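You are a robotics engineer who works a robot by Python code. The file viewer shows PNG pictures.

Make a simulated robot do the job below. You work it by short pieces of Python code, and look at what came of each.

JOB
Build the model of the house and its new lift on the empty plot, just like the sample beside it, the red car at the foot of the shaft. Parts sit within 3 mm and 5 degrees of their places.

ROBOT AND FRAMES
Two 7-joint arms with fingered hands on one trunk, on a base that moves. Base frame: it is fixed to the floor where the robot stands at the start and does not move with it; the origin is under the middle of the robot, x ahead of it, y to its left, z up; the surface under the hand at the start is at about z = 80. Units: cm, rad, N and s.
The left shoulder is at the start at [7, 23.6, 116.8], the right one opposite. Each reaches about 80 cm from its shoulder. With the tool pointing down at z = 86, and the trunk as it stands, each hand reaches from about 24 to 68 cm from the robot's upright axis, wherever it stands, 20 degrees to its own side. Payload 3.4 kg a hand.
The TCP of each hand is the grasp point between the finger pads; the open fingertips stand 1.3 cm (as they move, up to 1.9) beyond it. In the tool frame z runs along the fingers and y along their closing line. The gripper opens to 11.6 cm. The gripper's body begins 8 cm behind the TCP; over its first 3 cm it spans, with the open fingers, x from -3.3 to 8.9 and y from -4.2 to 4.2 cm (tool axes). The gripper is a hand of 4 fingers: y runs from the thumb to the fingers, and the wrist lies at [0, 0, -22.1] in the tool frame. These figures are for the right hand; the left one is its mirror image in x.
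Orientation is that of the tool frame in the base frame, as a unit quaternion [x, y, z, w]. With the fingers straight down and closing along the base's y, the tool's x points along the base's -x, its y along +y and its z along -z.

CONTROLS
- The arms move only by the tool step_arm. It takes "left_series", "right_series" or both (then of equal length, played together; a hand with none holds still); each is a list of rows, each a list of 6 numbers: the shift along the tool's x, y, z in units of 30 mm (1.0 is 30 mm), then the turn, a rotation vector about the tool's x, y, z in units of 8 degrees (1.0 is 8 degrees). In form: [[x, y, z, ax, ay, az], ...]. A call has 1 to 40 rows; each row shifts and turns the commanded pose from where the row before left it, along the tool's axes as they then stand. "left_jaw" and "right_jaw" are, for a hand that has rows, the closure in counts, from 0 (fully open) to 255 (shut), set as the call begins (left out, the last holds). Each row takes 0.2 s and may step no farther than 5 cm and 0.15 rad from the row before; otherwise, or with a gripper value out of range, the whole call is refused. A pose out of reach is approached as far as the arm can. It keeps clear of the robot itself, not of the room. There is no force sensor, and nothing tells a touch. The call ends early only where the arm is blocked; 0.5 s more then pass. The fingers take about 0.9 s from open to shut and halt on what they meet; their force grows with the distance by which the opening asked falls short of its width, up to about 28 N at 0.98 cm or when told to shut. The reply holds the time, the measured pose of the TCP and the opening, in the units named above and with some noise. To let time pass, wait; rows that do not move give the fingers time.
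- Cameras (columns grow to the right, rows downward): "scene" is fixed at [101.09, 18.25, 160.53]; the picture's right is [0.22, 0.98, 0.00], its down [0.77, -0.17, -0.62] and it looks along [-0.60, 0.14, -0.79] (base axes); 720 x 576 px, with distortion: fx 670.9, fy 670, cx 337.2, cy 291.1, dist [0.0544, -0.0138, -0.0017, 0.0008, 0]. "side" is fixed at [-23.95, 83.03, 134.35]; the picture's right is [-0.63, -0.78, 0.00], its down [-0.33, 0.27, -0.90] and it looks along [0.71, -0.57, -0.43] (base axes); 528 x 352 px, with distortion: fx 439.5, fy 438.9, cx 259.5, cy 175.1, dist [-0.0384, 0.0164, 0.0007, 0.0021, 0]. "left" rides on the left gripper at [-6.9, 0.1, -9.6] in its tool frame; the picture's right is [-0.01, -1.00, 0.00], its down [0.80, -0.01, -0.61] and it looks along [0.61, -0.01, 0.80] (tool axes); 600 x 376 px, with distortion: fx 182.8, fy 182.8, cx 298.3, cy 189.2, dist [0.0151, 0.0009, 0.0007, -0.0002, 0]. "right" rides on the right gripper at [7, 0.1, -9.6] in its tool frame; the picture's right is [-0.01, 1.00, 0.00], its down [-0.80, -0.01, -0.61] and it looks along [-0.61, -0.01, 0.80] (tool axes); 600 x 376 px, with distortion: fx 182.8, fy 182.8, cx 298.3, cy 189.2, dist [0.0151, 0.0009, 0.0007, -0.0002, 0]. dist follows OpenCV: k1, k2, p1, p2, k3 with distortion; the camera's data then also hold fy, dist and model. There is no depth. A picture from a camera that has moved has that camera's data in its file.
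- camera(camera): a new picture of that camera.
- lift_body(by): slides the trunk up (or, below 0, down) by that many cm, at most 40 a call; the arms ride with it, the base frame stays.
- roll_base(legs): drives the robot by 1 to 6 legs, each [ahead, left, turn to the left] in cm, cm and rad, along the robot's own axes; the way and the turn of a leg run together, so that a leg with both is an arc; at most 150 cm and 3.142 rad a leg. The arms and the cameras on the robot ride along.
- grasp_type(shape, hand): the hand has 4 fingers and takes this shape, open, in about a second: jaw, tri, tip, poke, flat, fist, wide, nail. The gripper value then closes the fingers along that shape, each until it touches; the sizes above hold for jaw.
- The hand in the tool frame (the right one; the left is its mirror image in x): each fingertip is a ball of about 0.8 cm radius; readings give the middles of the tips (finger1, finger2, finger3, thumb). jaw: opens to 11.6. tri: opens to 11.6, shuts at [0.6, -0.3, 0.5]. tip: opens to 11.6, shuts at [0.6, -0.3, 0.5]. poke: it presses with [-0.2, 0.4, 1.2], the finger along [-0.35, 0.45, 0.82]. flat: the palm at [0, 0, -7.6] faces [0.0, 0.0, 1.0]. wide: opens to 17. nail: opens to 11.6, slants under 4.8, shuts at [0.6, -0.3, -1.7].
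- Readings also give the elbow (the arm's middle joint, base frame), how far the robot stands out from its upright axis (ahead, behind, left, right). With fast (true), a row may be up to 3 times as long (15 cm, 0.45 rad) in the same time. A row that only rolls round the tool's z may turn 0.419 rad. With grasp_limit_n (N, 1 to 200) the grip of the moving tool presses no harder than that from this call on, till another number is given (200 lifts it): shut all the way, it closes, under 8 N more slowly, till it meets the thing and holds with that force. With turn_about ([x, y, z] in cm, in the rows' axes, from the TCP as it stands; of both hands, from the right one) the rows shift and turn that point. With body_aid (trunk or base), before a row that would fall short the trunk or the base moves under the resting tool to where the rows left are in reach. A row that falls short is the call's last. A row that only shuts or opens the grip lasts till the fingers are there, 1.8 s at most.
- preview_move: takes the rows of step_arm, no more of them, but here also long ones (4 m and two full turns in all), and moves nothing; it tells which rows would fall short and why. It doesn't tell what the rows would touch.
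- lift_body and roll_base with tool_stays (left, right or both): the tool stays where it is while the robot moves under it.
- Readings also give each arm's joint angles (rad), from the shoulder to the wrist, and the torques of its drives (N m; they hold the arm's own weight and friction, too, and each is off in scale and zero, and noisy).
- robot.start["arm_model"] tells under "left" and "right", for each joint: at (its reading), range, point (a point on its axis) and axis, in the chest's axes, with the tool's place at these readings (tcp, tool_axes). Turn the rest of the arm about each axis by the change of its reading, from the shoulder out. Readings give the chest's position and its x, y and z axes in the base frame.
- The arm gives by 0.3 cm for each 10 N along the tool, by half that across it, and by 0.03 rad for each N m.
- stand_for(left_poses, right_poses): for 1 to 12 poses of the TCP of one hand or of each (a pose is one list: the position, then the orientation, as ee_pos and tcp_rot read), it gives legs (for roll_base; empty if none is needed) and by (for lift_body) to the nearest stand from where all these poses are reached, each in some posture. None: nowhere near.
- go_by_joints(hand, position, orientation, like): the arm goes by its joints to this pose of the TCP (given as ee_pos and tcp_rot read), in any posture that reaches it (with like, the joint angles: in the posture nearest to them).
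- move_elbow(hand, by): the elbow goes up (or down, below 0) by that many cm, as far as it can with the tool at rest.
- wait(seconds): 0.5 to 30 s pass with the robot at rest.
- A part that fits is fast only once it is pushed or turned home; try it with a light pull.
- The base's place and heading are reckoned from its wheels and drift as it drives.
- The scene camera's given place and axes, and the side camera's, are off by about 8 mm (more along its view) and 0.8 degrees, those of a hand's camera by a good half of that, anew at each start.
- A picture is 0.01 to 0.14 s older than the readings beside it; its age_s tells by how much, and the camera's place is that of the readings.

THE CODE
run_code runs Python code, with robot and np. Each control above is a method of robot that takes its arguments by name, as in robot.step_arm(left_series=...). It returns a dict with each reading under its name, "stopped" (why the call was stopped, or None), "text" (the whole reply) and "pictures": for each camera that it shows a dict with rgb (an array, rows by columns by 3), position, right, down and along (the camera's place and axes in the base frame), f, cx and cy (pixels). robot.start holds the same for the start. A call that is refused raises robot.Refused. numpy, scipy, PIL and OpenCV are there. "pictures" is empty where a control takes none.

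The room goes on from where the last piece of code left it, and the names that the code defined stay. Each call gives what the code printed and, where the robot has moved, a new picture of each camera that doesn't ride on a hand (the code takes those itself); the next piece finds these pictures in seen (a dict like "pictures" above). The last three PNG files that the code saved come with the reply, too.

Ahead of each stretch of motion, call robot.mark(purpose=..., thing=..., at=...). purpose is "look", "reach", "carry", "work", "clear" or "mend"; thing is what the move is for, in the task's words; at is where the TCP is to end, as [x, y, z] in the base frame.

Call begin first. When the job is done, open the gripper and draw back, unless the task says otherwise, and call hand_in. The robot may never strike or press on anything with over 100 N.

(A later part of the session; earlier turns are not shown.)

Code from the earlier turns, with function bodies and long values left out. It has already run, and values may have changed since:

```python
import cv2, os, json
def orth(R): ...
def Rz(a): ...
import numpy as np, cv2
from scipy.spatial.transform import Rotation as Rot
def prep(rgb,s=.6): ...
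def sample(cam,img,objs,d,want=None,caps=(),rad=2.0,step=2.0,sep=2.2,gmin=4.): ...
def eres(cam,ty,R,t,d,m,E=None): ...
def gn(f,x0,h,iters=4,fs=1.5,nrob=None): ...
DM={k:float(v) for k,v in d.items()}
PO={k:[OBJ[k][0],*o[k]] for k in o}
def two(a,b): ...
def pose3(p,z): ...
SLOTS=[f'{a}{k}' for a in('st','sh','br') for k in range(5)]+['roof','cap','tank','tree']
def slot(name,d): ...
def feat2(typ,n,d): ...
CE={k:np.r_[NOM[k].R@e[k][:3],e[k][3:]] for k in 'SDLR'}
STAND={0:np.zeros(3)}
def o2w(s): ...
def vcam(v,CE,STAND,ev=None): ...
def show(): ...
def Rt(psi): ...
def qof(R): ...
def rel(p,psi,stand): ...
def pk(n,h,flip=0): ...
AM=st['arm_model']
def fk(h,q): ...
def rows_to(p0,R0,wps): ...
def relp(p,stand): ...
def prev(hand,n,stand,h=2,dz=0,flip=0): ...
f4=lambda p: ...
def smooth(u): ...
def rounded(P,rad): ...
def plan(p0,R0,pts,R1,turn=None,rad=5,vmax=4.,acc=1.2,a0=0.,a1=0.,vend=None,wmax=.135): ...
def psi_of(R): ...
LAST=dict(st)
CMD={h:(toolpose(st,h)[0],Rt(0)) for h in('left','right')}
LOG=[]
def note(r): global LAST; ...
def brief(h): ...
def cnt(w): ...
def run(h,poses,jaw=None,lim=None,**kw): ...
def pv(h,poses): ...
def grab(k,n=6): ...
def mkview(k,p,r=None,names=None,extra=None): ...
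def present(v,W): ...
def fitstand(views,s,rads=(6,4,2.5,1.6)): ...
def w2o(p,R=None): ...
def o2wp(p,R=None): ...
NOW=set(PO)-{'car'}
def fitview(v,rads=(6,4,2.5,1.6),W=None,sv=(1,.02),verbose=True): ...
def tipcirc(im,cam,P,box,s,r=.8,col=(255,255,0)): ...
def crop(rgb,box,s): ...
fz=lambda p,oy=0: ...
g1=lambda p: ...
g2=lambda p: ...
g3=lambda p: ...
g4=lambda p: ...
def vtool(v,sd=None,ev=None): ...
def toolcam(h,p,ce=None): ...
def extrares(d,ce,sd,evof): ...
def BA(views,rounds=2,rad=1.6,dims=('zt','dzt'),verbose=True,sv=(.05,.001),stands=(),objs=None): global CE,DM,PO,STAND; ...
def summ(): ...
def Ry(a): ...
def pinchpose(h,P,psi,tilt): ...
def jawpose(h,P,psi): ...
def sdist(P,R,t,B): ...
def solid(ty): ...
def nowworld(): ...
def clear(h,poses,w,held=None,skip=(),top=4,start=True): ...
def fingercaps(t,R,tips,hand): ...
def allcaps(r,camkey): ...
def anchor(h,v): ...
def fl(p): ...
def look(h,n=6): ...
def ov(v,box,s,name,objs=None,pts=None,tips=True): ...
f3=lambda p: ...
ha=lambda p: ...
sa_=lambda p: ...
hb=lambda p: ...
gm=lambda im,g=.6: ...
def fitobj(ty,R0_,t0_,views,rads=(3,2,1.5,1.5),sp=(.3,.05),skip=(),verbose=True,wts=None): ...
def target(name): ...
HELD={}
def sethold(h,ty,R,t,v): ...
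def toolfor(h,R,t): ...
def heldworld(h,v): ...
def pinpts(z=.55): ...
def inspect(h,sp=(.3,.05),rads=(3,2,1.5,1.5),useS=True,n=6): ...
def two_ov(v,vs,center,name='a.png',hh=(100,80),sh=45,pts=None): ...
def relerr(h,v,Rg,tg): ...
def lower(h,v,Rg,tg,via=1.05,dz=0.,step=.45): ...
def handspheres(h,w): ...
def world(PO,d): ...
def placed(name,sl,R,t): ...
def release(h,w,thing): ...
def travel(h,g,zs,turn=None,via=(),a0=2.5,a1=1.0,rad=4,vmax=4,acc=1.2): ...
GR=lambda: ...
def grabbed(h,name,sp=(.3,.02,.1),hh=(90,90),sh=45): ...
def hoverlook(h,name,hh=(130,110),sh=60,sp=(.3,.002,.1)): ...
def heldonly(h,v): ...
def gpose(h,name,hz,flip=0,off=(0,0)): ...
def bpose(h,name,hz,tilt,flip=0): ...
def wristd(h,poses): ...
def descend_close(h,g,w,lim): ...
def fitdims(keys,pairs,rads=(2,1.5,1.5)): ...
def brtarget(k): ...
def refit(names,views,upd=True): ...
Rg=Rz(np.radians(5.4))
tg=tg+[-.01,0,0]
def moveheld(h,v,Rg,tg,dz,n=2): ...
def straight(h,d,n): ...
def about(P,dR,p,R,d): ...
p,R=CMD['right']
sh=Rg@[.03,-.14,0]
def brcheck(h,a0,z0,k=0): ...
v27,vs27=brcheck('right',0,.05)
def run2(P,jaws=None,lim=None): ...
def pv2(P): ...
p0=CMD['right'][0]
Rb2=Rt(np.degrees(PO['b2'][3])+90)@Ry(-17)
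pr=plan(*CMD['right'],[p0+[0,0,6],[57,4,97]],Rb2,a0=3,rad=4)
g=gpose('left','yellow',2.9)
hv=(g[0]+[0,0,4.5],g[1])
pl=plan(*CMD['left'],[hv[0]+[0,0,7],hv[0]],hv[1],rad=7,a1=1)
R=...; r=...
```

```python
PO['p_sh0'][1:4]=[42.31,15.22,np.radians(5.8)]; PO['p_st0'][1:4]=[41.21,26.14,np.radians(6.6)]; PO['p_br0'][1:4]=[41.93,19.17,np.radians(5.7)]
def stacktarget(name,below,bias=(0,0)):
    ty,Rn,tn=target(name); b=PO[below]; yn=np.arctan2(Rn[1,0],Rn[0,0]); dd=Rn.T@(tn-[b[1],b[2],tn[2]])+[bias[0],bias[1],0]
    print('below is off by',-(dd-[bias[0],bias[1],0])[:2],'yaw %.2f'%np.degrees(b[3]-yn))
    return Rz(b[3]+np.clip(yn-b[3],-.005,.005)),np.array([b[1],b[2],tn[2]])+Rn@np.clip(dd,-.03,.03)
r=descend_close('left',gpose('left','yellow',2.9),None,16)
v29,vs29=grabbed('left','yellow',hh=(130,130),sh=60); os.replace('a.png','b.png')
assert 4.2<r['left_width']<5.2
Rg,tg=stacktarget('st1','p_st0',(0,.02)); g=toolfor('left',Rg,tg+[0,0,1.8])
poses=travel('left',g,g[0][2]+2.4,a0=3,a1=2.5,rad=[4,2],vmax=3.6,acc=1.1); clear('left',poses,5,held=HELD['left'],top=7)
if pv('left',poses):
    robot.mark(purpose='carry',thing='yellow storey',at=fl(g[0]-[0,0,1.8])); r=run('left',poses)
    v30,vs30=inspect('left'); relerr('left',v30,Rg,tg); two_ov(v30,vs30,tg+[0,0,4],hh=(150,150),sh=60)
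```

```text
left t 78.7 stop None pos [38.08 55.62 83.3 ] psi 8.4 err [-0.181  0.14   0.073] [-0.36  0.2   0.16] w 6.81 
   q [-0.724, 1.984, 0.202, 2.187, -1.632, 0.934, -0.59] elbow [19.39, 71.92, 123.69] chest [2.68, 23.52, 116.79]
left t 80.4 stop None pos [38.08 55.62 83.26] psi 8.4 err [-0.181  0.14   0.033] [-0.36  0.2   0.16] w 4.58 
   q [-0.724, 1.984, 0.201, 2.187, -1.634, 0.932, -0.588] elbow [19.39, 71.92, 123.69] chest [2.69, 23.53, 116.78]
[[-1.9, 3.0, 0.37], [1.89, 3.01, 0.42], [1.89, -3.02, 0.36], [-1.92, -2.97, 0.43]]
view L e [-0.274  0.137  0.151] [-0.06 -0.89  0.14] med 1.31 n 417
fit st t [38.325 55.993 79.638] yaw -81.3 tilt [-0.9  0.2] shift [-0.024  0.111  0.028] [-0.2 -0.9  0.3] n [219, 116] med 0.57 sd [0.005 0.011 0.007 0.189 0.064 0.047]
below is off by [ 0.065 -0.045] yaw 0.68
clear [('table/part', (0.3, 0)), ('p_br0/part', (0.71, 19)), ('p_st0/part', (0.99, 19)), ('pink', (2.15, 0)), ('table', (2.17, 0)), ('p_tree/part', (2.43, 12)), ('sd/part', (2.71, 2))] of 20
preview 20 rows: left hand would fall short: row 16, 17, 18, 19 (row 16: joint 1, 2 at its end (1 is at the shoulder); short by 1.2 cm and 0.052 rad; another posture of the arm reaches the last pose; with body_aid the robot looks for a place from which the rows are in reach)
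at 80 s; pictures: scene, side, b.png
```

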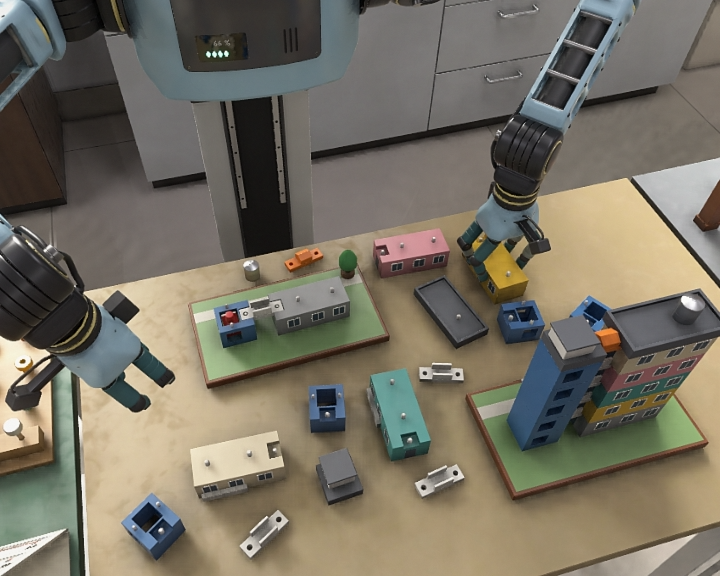

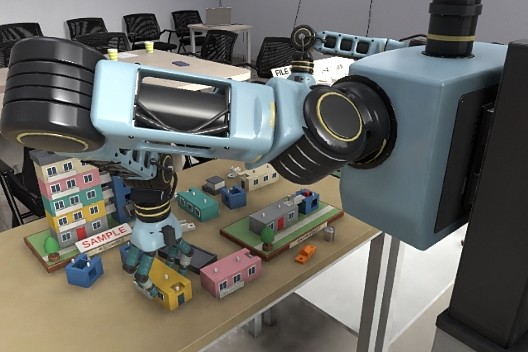

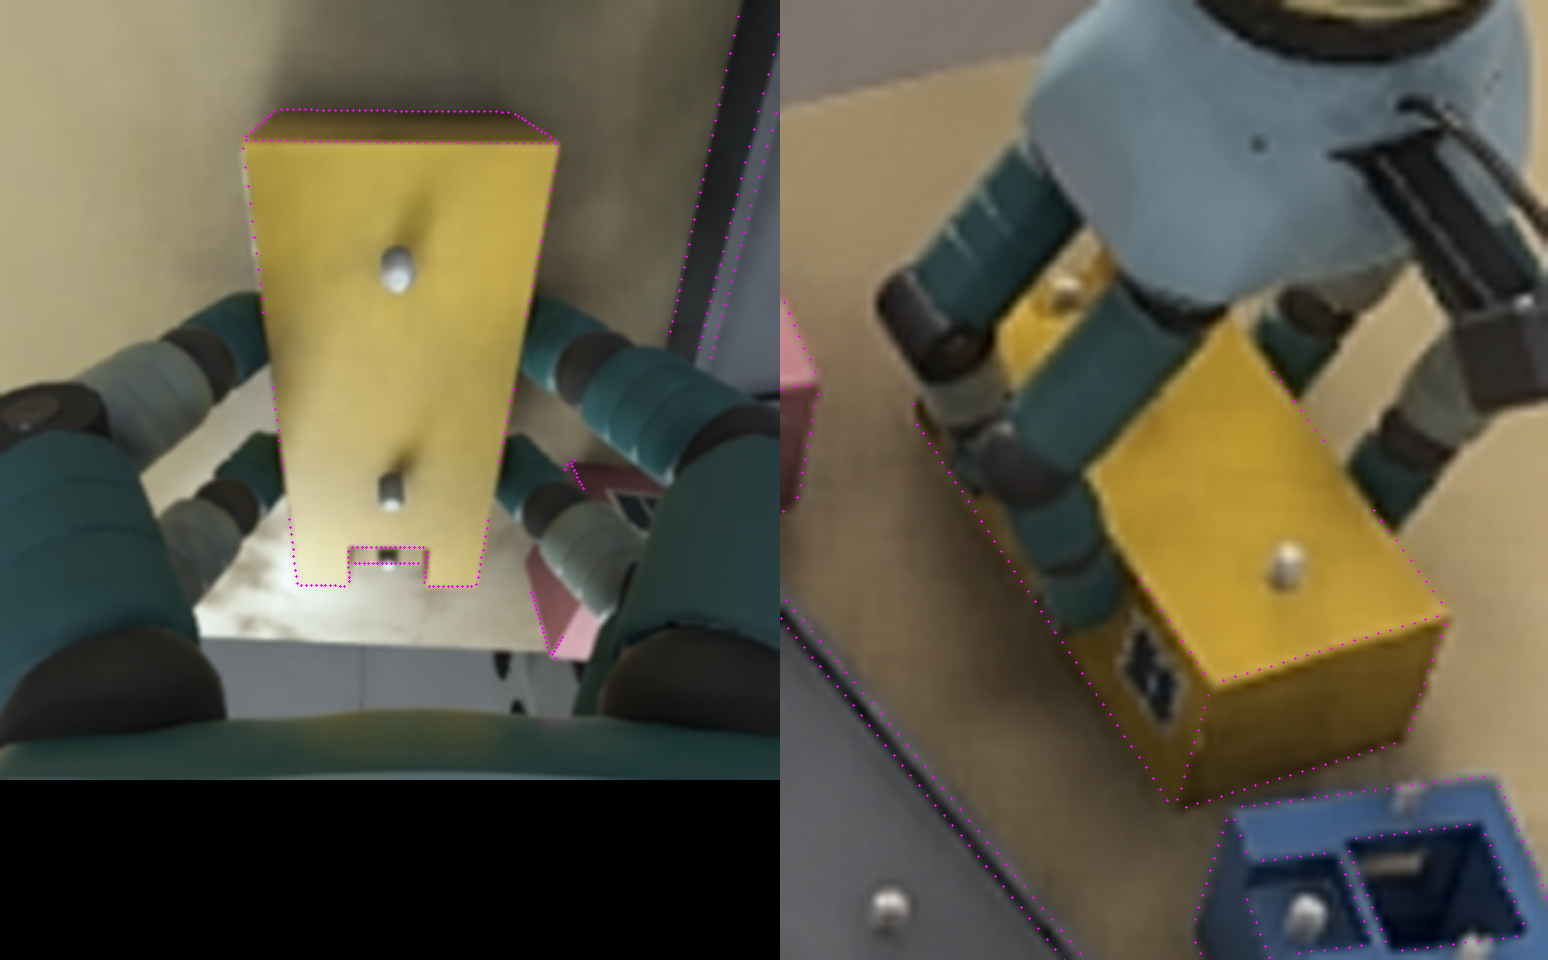

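```python
def chest():
    return np.array(LAST['chest position']),orth(np.array(LAST['chest axes']).T)
def fkb(h,q):
    c,A=chest(); t,R,p,ax=fk(h,q); return c+A@t,A@R,p@A.T+c,ax@A.T
def ik(h,p,R,q0,qref=None,it=60):
    q=np.array(q0,float); rg=np.array(AM[h]['range']); qref=q.copy() if qref is None else np.array(qref)
    for i in range(it):
        t,Rc,P,ax=fkb(h,q); e=np.r_[(p-t)/20,Rot.from_matrix(R@Rc.T).as_rotvec()]
        J=np.vstack([np.cross(ax,t-P).T/20,ax.T]); Ji=J.T@np.linalg.inv(J@J.T+1e-4*np.eye(6))
        dq=Ji@e+(np.eye(7)-Ji@J)@(qref-q)*.3*(i<it-8); q=np.clip(q+dq*min(1,.3/max(np.abs(dq).max(),1e-9)),rg[:,0],rg[:,1])
    return q,np.linalg.norm(e)
q=np.array(LAST['left_joint angles']); print(fkb('left',q)[0],LAST['left_ee_pos'],fkb('left',q)[2][3],LAST['left_elbow'])
def simjoint(h,qa,qb,show=True):
    out=[]
    for u in np.linspace(0,1,13):
        t,R,P,_=fkb(h,qa+(qb-qa)*u); out.append((t,R))
        if show: print('%.2f'%u,t,'tilt %.0f'%np.degrees(np.arccos(-R[2,2])),'psi %.0f'%psi_of(R),'elbow',P[3])
    return out
pA=CMD['left'][0]+[0,0,12]; qa,e1=ik('left',pA,CMD['left'][1],q); 
pB=g[0]+[0,0,7]; qb,e2=ik('left',pB,g[1],[1.35,.25,-1.6,1.75,-1.8,1.5,.5]); print(qa,e1,qb,e2)
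o_=simjoint('left',qa,qb)
```

```text
[37.933 55.469 83.319] [38.08, 55.62, 83.26] [ 19.411  71.629 123.607] [19.39, 71.92, 123.69]
[-0.13   1.947  0.021  2.274 -1.356  1.23  -0.719] 1.6375973124210998e-15 [ 1.509  0.426 -1.423  1.916 -1.586  1.702  1.598] 8.282907743603151e-16
0.00 [38.105 55.612 95.226] tilt 1 psi 9 elbow [ 13.84   72.25  126.499]
0.08 [38.493 55.849 94.868] tilt 5 psi 24 elbow [ 12.504  73.419 123.349]
0.17 [38.98  55.043 94.251] tilt 10 psi 37 elbow [ 12.077  74.073 119.953]
0.25 [39.627 53.253 93.61 ] tilt 15 psi 49 elbow [ 12.589  74.2   116.576]
0.33 [40.393 50.609 93.153] tilt 19 psi 59 elbow [ 13.996  73.802 113.475]
0.42 [41.163 47.306 93.019] tilt 23 psi 67 elbow [ 16.186  72.892 110.888]
0.50 [41.794 43.58  93.256] tilt 25 psi 72 elbow [ 18.984  71.495 109.007]
0.58 [42.165 39.69  93.817] tilt 26 psi 76 elbow [ 22.176  69.647 107.972]
0.67 [42.215 35.896 94.587] tilt 25 psi 80 elbow [ 25.517  67.394 107.854]
0.75 [41.973 32.434 95.423] tilt 21 psi 83 elbow [ 28.757  64.789 108.655]
0.83 [41.558 29.499 96.2  ] tilt 16 psi 87 elbow [ 31.658  61.89  110.308]
0.92 [41.159 27.226 96.859] tilt 9 psi 91 elbow [ 34.013  58.758 112.689]
1.00 [40.993 25.682 97.436] tilt 0 psi 96 elbow [ 35.659  55.459 115.622]
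at 80 s; pictures: none, as the robot has not moved
```

```python
SKIP={'roof'}
def fitview(v,rads=(6,4,2.5,1.6),W=None,sv=(1,.02),verbose=True):
    W=world(PO,DM) if W is None else W
    for rad in rads:
        ob=present(v,W); want=set(ob)-SKIP; ob.update(v['extra'])
        mm=sample(vcam(v,CE,STAND),v['img'],ob,DM,want=want,caps=v['caps'],rad=rad)[0]
        def f(x):
            c=vcam(v,CE,STAND,x)
            return np.concatenate([eres(c,*W[k],DM,m)/.6*np.minimum(1,m[4]/15)*(.5 if k[:2]=='s_' else 1) for k,m in mm.items()]+[x[:3]/sv[0],x[3:]/sv[1]])
        n=len(f(v['e']))-6
        v['e'],C=gn(f,v['e'],np.full(6,1e-4),iters=6,fs=max(1.5,rad)*.6,nrob=n)
    if verbose: print('view',v['k'],'e',v['e'][:3],np.degrees(v['e'][3:]).round(2),'med px',(.6*np.median(np.abs(f(v['e'])))).round(2),'n',n)
v29['e'][:]=0; fitview(v29,rads=(2,1.6),sv=(.08,.001)); ty,R,t=heldworld('left',v29); R,t=fitobj(ty,R,t,[v29,vs29],sp=(.3,.02,.1)); sethold('left',ty,R,t,v29); anchor('left',v29)
g=toolfor('left',Rg,tg+[0,0,1.8]); pB=g[0]+[0,0,6.5]; pA=CMD['left'][0]+[0,0,12]
qa,e1=ik('left',pA,CMD['left'][1],q); qb,e2=ik('left',pB,g[1],[1.35,.25,-1.6,1.75,-1.8,1.5,.5])
clear('left',simjoint('left',qa,qb,False),5,held=HELD['left'],start=False,top=5)
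poses=plan(*CMD['left'],[pA],CMD['left'][1],acc=1.2)
if pv('left',poses):
    robot.mark(purpose='carry',thing='yellow storey',at=fl(g[0]-[0,0,1.8])); run('left',poses)
    try:
        r=note(robot.go_by_joints(hand='left',position=fl(pB),orientation=[float(x) for x in qof(g[1])],like=[float(x) for x in qb])); CMD['left']=(pB,g[1]); brief('left'); print(r['left_fingertips'])
    except robot.Refused as ex: print('refused',ex)
```

```text
view L e [-0.063  0.106 -0.053] [0.03 0.05 0.02] med px 0.24 n 279
fit st t [38.329 55.995 79.586] yaw -81.3 tilt [-0.2  0.3] shift [ 0.012 -0.001  0.045] [-0.2 -0.2  0.1] n [219, 117] med 0.39 sd [0.005 0.011 0.007 0.19  0.063 0.049]
clear [('sd/part', (5.21, 3)), ('p_tree/part', (5.22, 9)), ('roof/part', (5.88, 5)), ('p_st0/part', (5.96, 8)), ('pink/part', (6.07, 4))] of 13
preview 6 rows: every row is in reach
left t 82.1 stop None pos [38.31 55.42 95.14] psi 8.4 err [ 0.154 -0.19   0.01 ] [-0.13  0.02 -0.1 ] w 4.55 
   q [-0.178, 1.883, 0.099, 2.272, -1.386, 1.304, -0.7] elbow [13.96, 72.92, 124.82] chest [2.68, 23.53, 116.78]
refused it found no way there; nothing moved
at 82 s; pictures: scene, side
```

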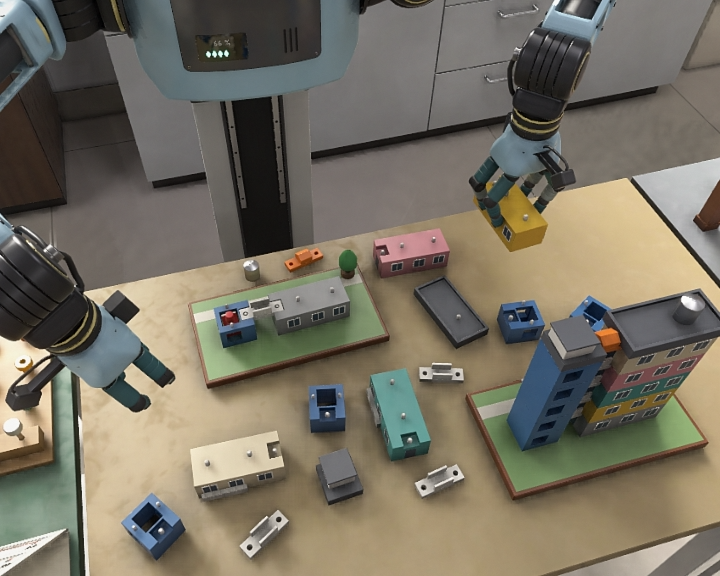

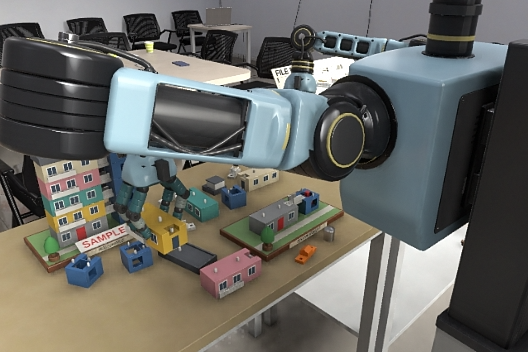

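```python
def swivel(h,q0,n=40,ds=.04,sign=-1,show=4):
    q=np.array(q0,float); p,R,P,_=fkb(h,q); prev=None
    for i in range(n):
        t,Rc,P,ax=fkb(h,q); J=np.vstack([np.cross(ax,t-P).T/20,ax.T]); nv=np.linalg.svd(J)[2][-1]
        if prev is None:
            if (fkb(h,q+nv*.01)[2][3][2]-P[3][2])*sign<0: nv=-nv
        elif nv@prev<0: nv=-nv
        prev=nv; q=q+nv*ds
        for _ in range(3):
            t,Rc,P,ax=fkb(h,q); J=np.vstack([np.cross(ax,t-P).T/20,ax.T]); q=q+np.linalg.pinv(J,1e-4)@np.r_[(p-t)/20,Rot.from_matrix(R@Rc.T).as_rotvec()]
        if i%show==0: print(q,'elbow',P[3])
q=np.array(LAST['left_joint angles']); swivel('left',q,60,.05,show=5)
for nm,pts in dict(high=[pB],viaB=[[36,45,97],pB],viaC=[[33,50,97],[34,38,97],pB]).items():
    ps=plan(*CMD['left'],pts+[g[0]],g[1],a1=2); print(nm,end=' '); pv('left',ps)
```

```text
[-0.189  1.853  0.12   2.272 -1.403  1.331 -0.695] elbow [ 13.972  73.007 124.132]
[-0.291  1.736  0.262  2.272 -1.469  1.439 -0.68 ] elbow [ 13.838  73.695 121.081]
[-0.445  1.679  0.437  2.272 -1.503  1.495 -0.675] elbow [ 13.813  73.905 119.484]
[-0.614  1.651  0.616  2.272 -1.52   1.524 -0.674] elbow [ 13.812  73.974 118.658]
[-0.787  1.637  0.795  2.272 -1.53   1.542 -0.673] elbow [ 13.816  74.003 118.149]
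[-0.961  1.628  0.974  2.272 -1.537  1.554 -0.672] elbow [ 13.82   74.017 117.787]
[-1.135  1.623  1.152  2.272 -1.543  1.564 -0.672] elbow [ 13.824  74.025 117.502]
[-1.31   1.62   1.33   2.272 -1.548  1.573 -0.672] elbow [ 13.829  74.03  117.259]
[-1.486  1.618  1.508  2.272 -1.553  1.581 -0.672] elbow [ 13.833  74.032 117.036]
[-1.661  1.618  1.686  2.272 -1.557  1.588 -0.672] elbow [ 13.839  74.032 116.818]
[-1.836  1.62   1.864  2.272 -1.562  1.596 -0.671] elbow [ 13.845  74.03  116.591]
[-2.011  1.624  2.043  2.272 -1.567  1.605 -0.671] elbow [ 13.852  74.026 116.339]
high preview 18 rows: left hand would fall short: row 13, 14, 15, 16, 17 (row 13: joint 1, 2 at its end (1 is at the shoulder); short by 0.6 cm and 0.035 rad; another posture of the arm reaches the last pose; with body_aid the robot looks for a place from which the rows are in reach)
viaB preview 18 rows: left hand would fall short: row 13, 14, 15, 16, 17 (row 13: joint 1, 2 at its end (1 is at the shoulder); short by 0.4 cm and 0.017 rad; another posture of the arm reaches the last pose; with body_aid the robot looks for a place from which the rows are in reach)
viaC preview 19 rows: left hand would fall short: row 14, 15, 16, 17, 18 (row 14: joint 1, 2 at its end (1 is at the shoulder); short by 0.6 cm and 0.035 rad; another posture of the arm reaches the last pose; with body_aid the robot looks for a place from which the rows are in reach)
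at 82 s; pictures: scene, side
```

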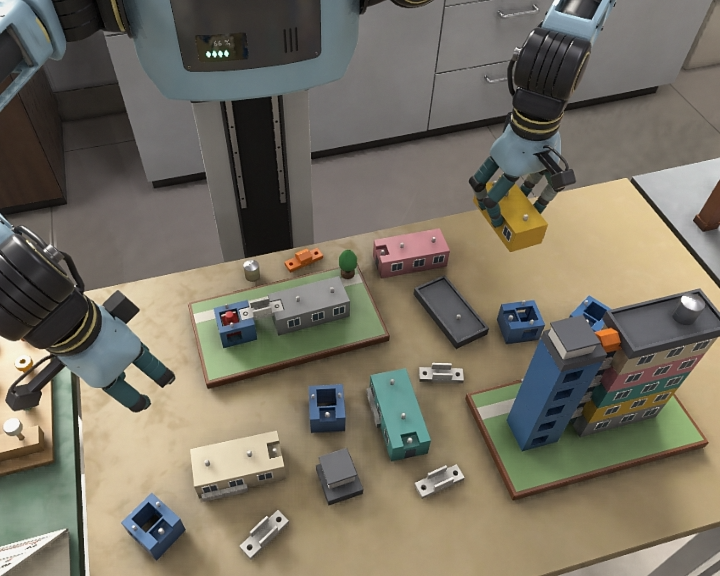

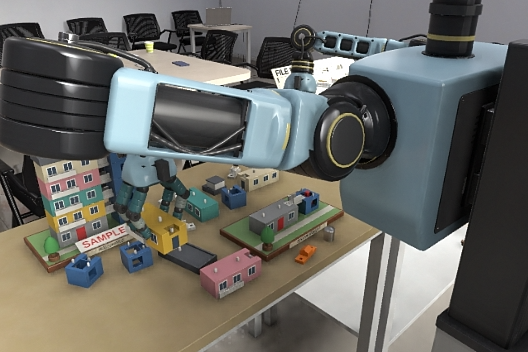

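```python
pA,RA=CMD['left']; qa=np.array(LAST['left_joint angles']); CAND=[]
for fr in(1,.75,.5,.3,.1):
    p=pA+(pB-pA)*fr; R=Rt(8.4+fr*88.); best=None
    for j1 in np.arange(0,1.9,.2):
        qb,e=ik('left',p,R,[j1,1.3-fr,-j1,2.1,-1.6,1.7,-.7+2.3*fr],it=40)
        if e>1e-3 or qb[1]>1.45: continue
        o_=simjoint('left',qa,qb,False); tl=max(np.degrees(np.arccos(-R_[2,2])) for _,R_ in o_); zmin=min(t[2] for t,_ in o_)
        if best is None or tl<best[0]: best=(tl,zmin,qb,fkb('left',qb)[2][3])
    if best: print(fr,p,'tilt %.1f zmin %.1f'%best[:2],best[2],'elbow',best[3]); CAND.append((fr,p,R,best[2]))
```

```text
1 [41.005 25.685 96.891] tilt 20.4 zmin 91.4 [ 1.219  0.353 -1.158  1.914 -1.803  1.939  1.566] elbow [ 34.927  53.729 108.742]
code63:8: RuntimeWarning: invalid value encountered in arccos
  o_=simjoint('left',qa,qb,False); tl=max(np.degrees(np.arccos(-R_[2,2])) for _,R_ in o_); zmin=min(t[2] for t,_ in o_)
0.75 [40.292 33.166 96.451] tilt 15.1 zmin 92.4 [ 1.155  0.622 -1.089  2.103 -1.758  1.929  1.098] elbow [ 31.836  60.642 108.457]
0.5 [39.58  40.647 96.011] tilt 8.8 zmin 93.2 [ 0.961  0.856 -0.876  2.228 -1.766  1.961  0.545] elbow [ 26.76   66.    107.119]
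0.3 [39.011 46.633 95.658] tilt 4.5 zmin 94.0 [ 0.759  1.04  -0.654  2.278 -1.756  1.942  0.063] elbow [ 21.871  69.528 107.278]
0.1 [38.441 52.618 95.306] tilt 1.0 zmin 94.8 [ 0.389  1.121 -0.246  2.278 -1.787  1.967 -0.459] elbow [ 16.984  71.174 106.318]
at 82 s; pictures: none, as the robot has not moved
```

```python
for fr,p,R,qb in CAND[2:]:
    try:
        r=note(robot.go_by_joints(hand='left',position=fl(p),orientation=[float(x) for x in qof(R)],like=[float(x) for x in qb])); CMD['left']=(p,R); print('done',fr); brief('left'); print(r['left_fingertips']); break
    except robot.Refused as ex: print(fr,'refused',ex)
poses=plan(*CMD['left'],[g[0]+[0,0,4.5],g[0]],g[1],a1=2.5,rad=3,vmax=3.6,acc=1.1); clear('left',poses,5,held=HELD['left'],top=7); pv('left',poses)
```

```text
0.5 refused it found no way there; nothing moved
done 0.3
left t 84.2 stop None pos [39.11 46.62 95.73] psi 34.6 err [ 0.099 -0.013  0.072] [-0.14  0.08 -0.25] w 4.56 
   q [0.789, 1.059, -0.686, 2.29, -1.737, 1.925, 0.075] elbow [22.0, 70.18, 107.7] chest [2.71, 23.5, 116.79]
[[-1.9, 3.0, 0.37], [1.89, 3.01, 0.42], [1.89, -3.02, 0.36], [-1.92, -2.97, 0.43]]
clear [('p_br0/part', (0.71, 13)), ('p_st0/part', (0.99, 13)), ('p_tree/part', (2.55, 13)), ('p_sh0/part', (3.51, 13)), ('p_st0', (3.73, 13)), ('plot/part', (4.79, 13)), ('p_br0', (4.82, 13))] of 14
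preview 14 rows: every row is in reach
at 84 s; pictures: scene, side
```

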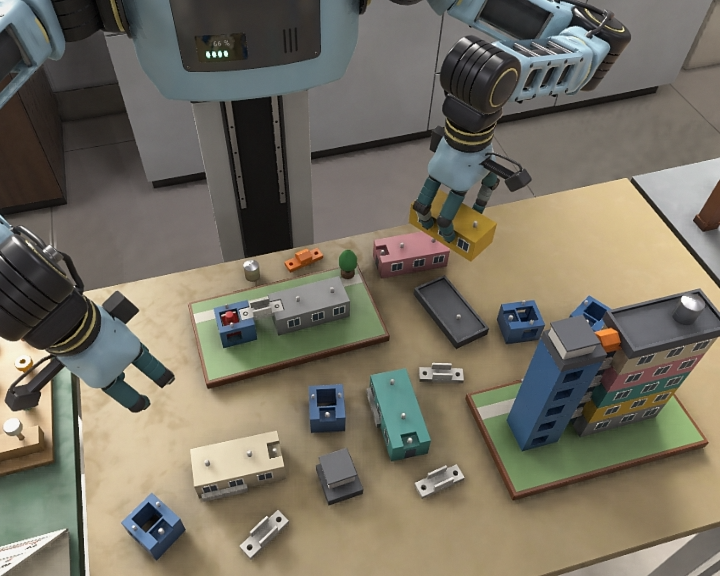

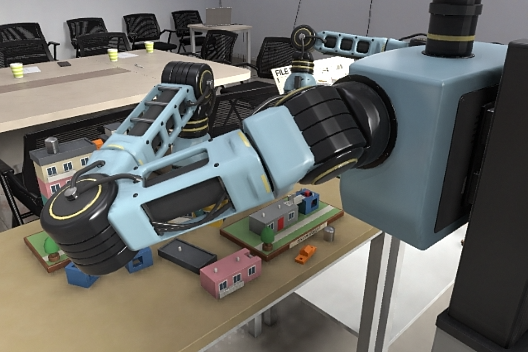

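```python
r=run('left',poses)
v30,vs30=inspect('left'); relerr('left',v30,Rg,tg); two_ov(v30,vs30,tg+[0,0,4],hh=(150,150),sh=60)
```

```text
left t 87.5 stop None pos [40.91 25.62 90.38] psi 96.2 err [-0.095 -0.065 -0.011] [0.18 0.16 0.04] w 4.56 
   q [1.299, 0.421, -1.429, 1.918, -1.796, 1.679, 1.581] elbow [34.92, 55.53, 109.94] chest [2.82, 23.39, 116.63]
view L e [-0.004 -0.181 -0.046] [0.06 0.11 0.17] med px 0.21 n 782
fit st t [41.123 26.069 86.829] yaw 6.7 tilt [-0.1 -0.4] shift [ 0.022 -0.008 -0.027] [ 0.  -0.4  0.2] n [213, 121] med 0.53 sd [0.01  0.004 0.006 0.065 0.173 0.051]
part vs seat (seat axes): d [-0.065 -0.091  1.782] rot [ 0.34 -0.12  0.43]
at 88 s; pictures: scene, side, a.png
```

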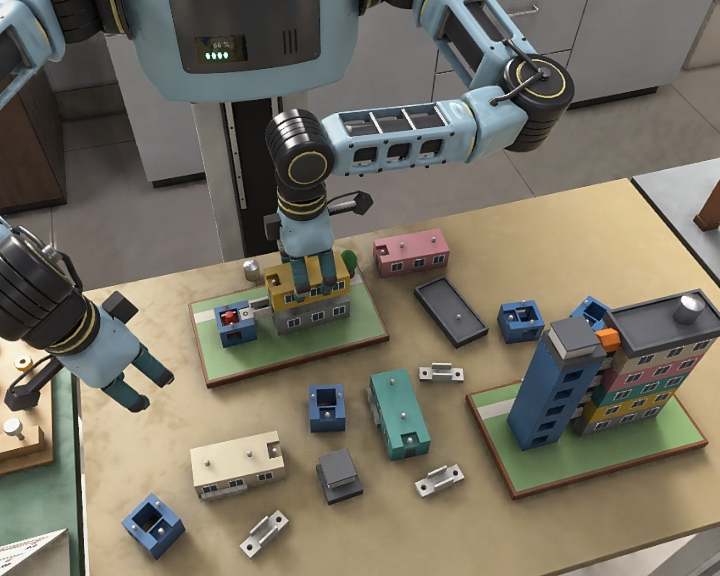

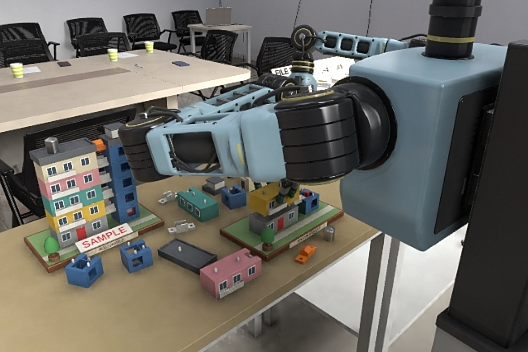

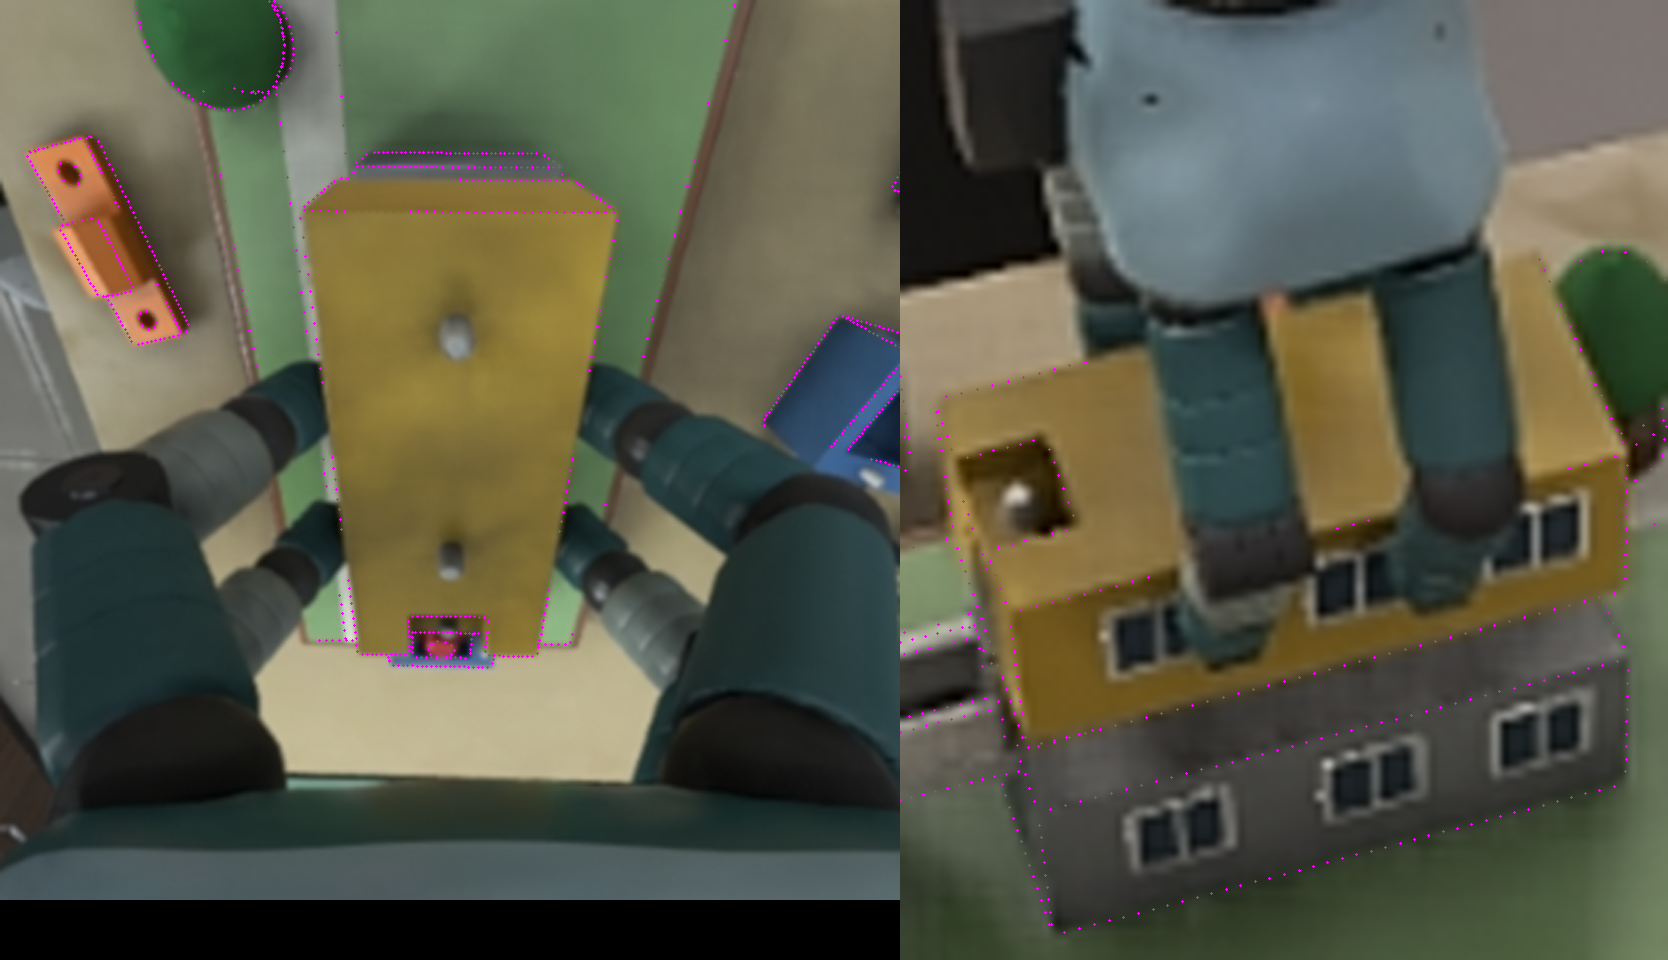

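```python
r=lower('left',v30,Rg,tg+Rg@[0,.02,0],via=1.4,dz=-0.14,step=.45); print(r['left_joint torques'],LOG[-2]['left_joint torques'])
H0=HELD['left']; v31,vs31=inspect('left'); relerr('left',v31,Rg,tg); print('slip',HELD['left'][2]-H0[2]); two_ov(v31,vs31,tg+[0,0,3],hh=(150,150),sh=60)
```

```text
left t 88.8 stop None pos [40.88 25.64 88.59] psi 95.8 err [-0.125 -0.074  0.112] [-0.22 -0.17 -0.19] w 4.56 
   q [1.271, 0.429, -1.454, 1.906, -1.827, 1.641, 1.555] elbow [34.49, 55.66, 109.15] chest [2.81, 23.39, 116.64]
[10.88, -0.91, 5.56, 0.5, -0.09, 0.05, 0.04] [11.21, -0.02, 6.46, 1.15, -0.06, 0.05, 0.04]
view L e [-0.014 -0.144  0.077] [0.09 0.03 0.14] med px 0.23 n 928
fit st t [41.239 26.124 85.125] yaw 6.2 tilt [0.2 0.2] shift [-0.009 -0.008 -0.011] [-0.1  0.2 -0. ] n [196, 115] med 0.51 sd [0.01  0.004 0.007 0.066 0.175 0.052]
part vs seat (seat axes): d [ 0.056 -0.049  0.078] rot [-0.15  0.26 -0.11]
slip [0.007 0.009 0.011]
at 89 s; pictures: scene, side, a.png
```

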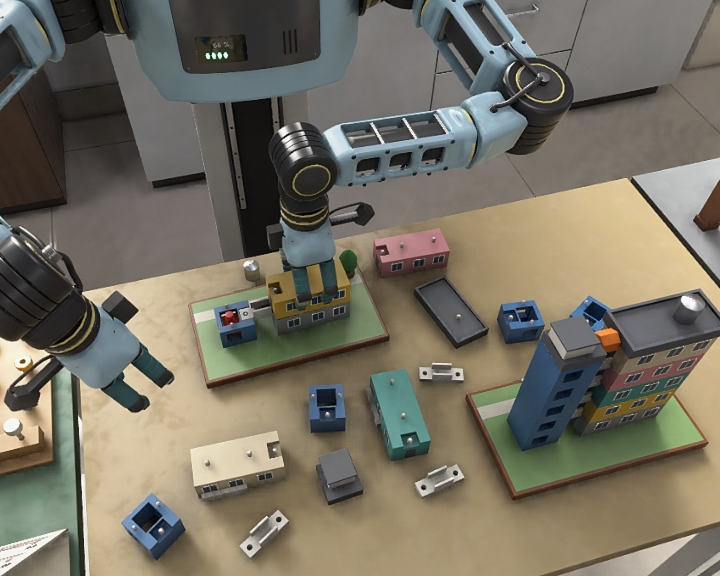

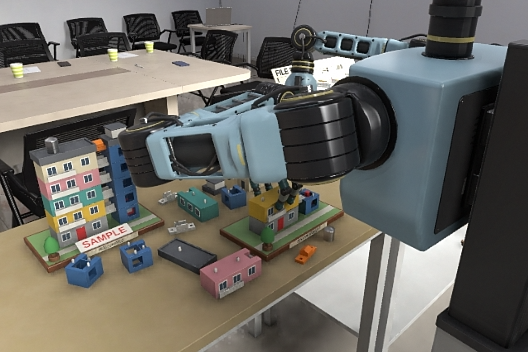

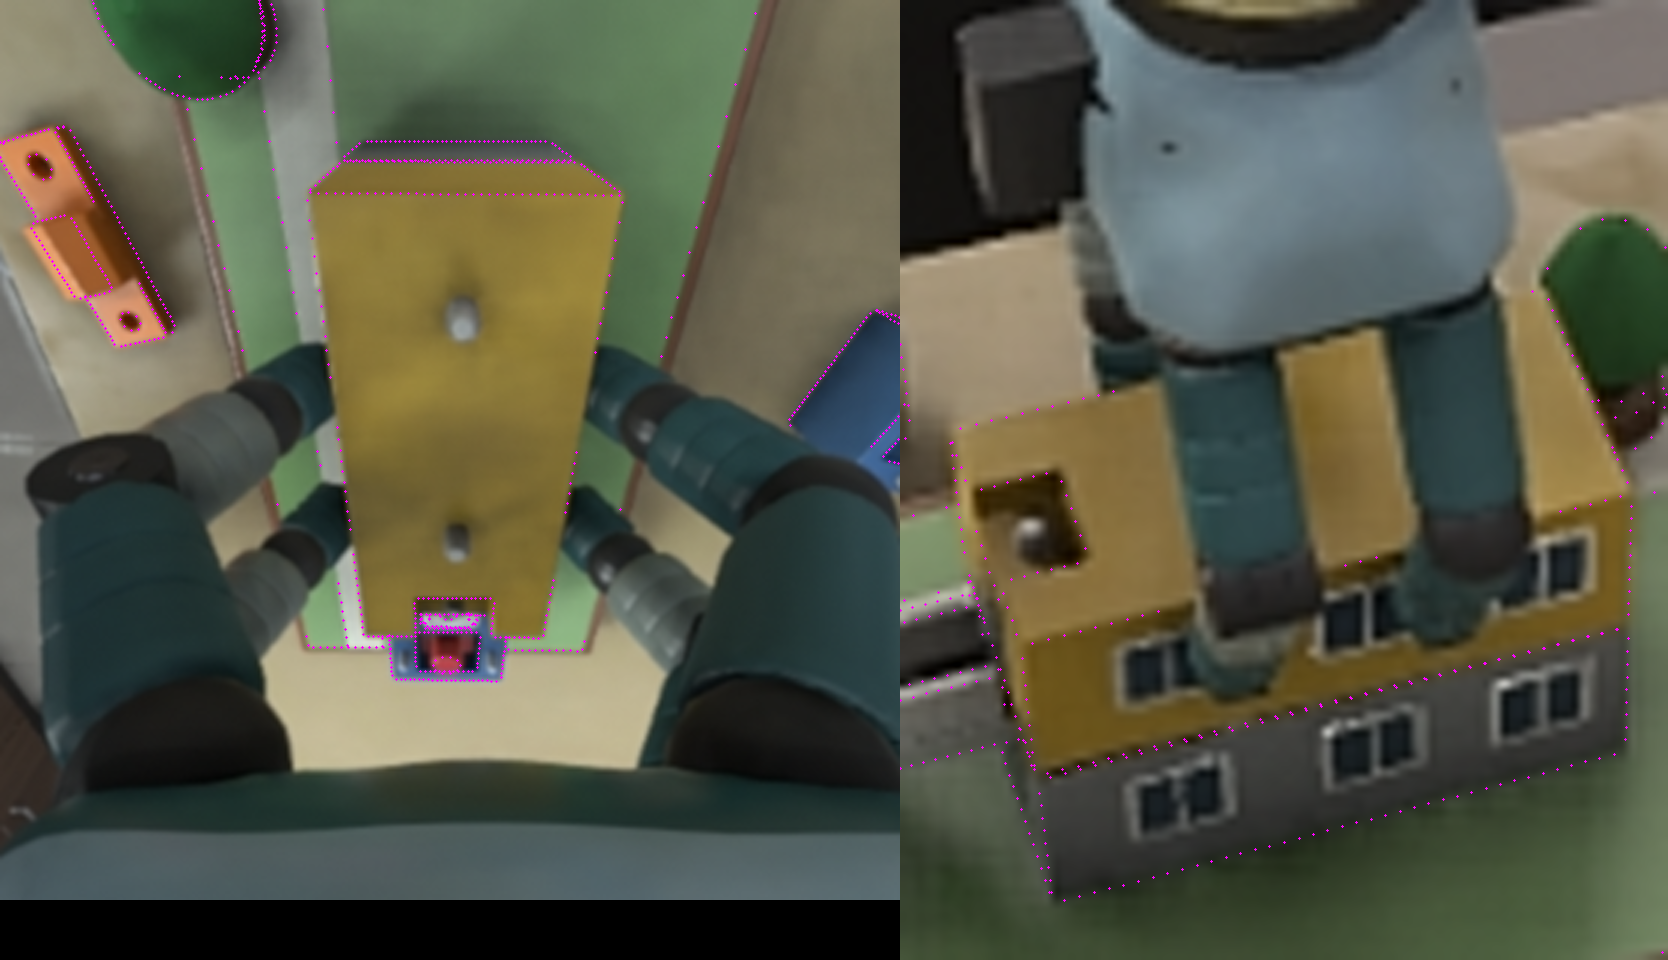

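```python
r=straight('left',Rg@[-.1,.1,-.12],1); print(r['left_joint torques'])
v32,vs32=inspect('left'); relerr('left',v32,Rg,tg); refit(['p_st0'],[v32,vs32])
for psi_flip in(0,180):
    gs=gpose('left','sd',3.05,flip=-psi_flip,off=(0,-.1)); print('psi',psi_of(gs[1])); clear('left',[gs],6.6,start=False,top=6)
```

```text
left t 89.4 stop None pos [41.   25.75 88.53] psi 95.7 err [ 0.106 -0.053  0.172] [-0.14 -0.25 -0.26] w 4.56 
   q [1.269, 0.433, -1.456, 1.913, -1.833, 1.641, 1.559] elbow [34.31, 55.76, 109.33] chest [2.8, 23.36, 116.64]
[9.03, 0.02, 4.28, 1.3, 0.48, 0.34, 0.1]
view L e [ 0.009 -0.14   0.027] [0.11 0.06 0.07] med px 0.22 n 904
fit st t [41.181 26.192 85.008] yaw 6.1 tilt [-0.1 -0.4] shift [0.012 0.033 0.026] [ 0.5 -0.1 -0.1] n [212, 110] med 0.58 sd [0.01  0.004 0.006 0.065 0.178 0.051]
part vs seat (seat axes): d [ 0.007  0.025 -0.039] rot [ 0.4  -0.1  -0.22]
fit st t [41.221 26.176 81.333] yaw 5.9 tilt [-0.1  0.4] shift [0.011 0.036 0.122] [-0.4 -0.1 -0.7] n [57, 112] med 0.54 sd [0.02  0.01  0.03  0.112 0.149 0.11 ]
psi -93.08081094209504
clear [('sd', (1.0, 0)), ('table', (2.04, 0)), ('roof', (3.74, 0)), ('splot', (4.01, 0)), ('se', (4.77, 0)), ('s_st2', (7.27, 0))] of 1
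psi 86.91918905790497
clear [('sd', (1.0, 0)), ('table', (2.04, 0)), ('roof', (3.74, 0)), ('splot', (4.01, 0)), ('se', (4.77, 0)), ('s_st2', (7.27, 0))] of 1
at 89 s; pictures: scene, side
```

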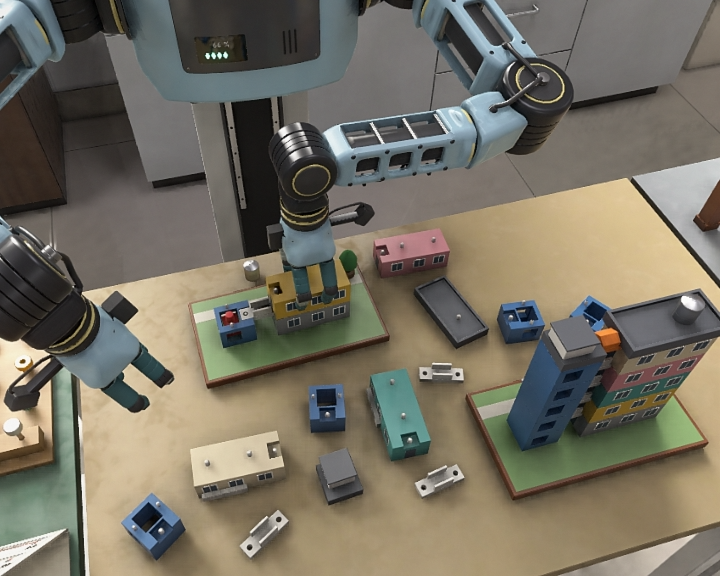

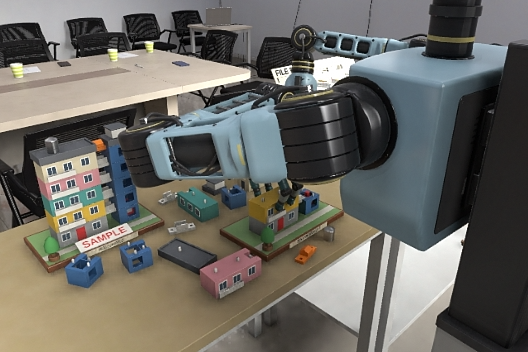

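```python
_slot=slot
def slot(name,d,own=True): return _slot(name,{**d,'Hp':d['H']} if own else d)
def world(PO,d):
    W={}
    for k,v in PO.items():
        z=d['zt'] if len(v)<5 else d['zt']+slot(v[4],d)[1][2]
        W[k]=(v[0],*pose3(v[1:4],z))
    _,R,t=W['splot']
    for s in SLOTS:
        ty,p=_slot(s,d); W['s_'+s]=(ty,R,t+R@p)
    return W
PO['p_st0'][1:4]=[41.2,26.16,np.radians(6.3)]
placed('p_st1','st1',*v32['extra']['held'][1:]); anchor('left',v32)
GP=lambda: gpose('left','sd',3.05,flip=-180,off=(0,-.1))
g=GP(); hv=(g[0]+[0,0,4],g[1]); p0=CMD['left'][0]
poses=plan(*CMD['left'],[p0+[0,0,5.5],hv[0]+[-1,-4,5],hv[0]],hv[1],a0=3,rad=4); clear('left',poses,6.6,top=5)
if pv('left',poses):
    release('left',6.6,'yellow storey')
    robot.mark(purpose='reach',thing='shaft piece',at=fl(g[0])); r=run('left',poses)
    v33,vs33,R,t=hoverlook('left','sd'); refit(['p_st1','p_sh0'],[vs33,v33],upd=False)
```

```text
clear [('p_st1', (0.77, 0)), ('sd', (2.55, 12)), ('p_st0', (2.76, 0)), ('p_br0', (4.13, 0)), ('p_tree', (4.81, 0))] of 13
preview 13 rows: every row is in reach
left t 90.5 stop None pos [40.93 25.84 88.37] psi 95.7 err [-0.07   0.141 -0.194] [-0.16 -0.06 -0.15] w 6.46 
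   q [1.265, 0.436, -1.456, 1.913, -1.833, 1.637, 1.555] elbow [34.5, 56.06, 109.26] chest [2.8, 23.39, 116.63]
left t 93.6 stop None pos [49.11 55.94 86.99] psi 87.1 err [-0.07   0.167 -0.387] [-0.16  0.    0.16] w 6.46 
   q [1.206, 1.161, -1.354, 1.772, -1.735, 1.478, 0.557] elbow [22.4, 70.85, 112.63] chest [2.87, 23.43, 116.63]
view L e [ 0.049 -0.126  0.159] [ 0.17  0.36 -0.12] med px 0.14 n 898
fit sh t [49.259 56.101 79.583] yaw 176.8 tilt [ 0. -0.] shift [-0.004 -0.004 -0.028] [ 0.   0.  -0.2] n [282, 113] med 0.34 sd [0.007 0.006 0.009 0.074 0.1   0.101]
fit st t [41.151 26.194 85.031] yaw 6.1 tilt [-0.1 -0. ] shift [-0.03   0.001  0.021] [ 0.  -0.1  0. ] n [157, 0] med 0.25 sd [0.051 0.016 0.064 0.157 0.132 0.161]
fit sh t [42.33  15.199 81.169] yaw 5.8 tilt [-0.1 -0.1] shift [ 0.02  -0.021 -0.042] [ 0.1 -0.1  0. ] n [125, 0] med 0.28 sd [0.059 0.012 0.076 0.152 0.152 0.221]
at 94 s; pictures: scene, side, a.png
```

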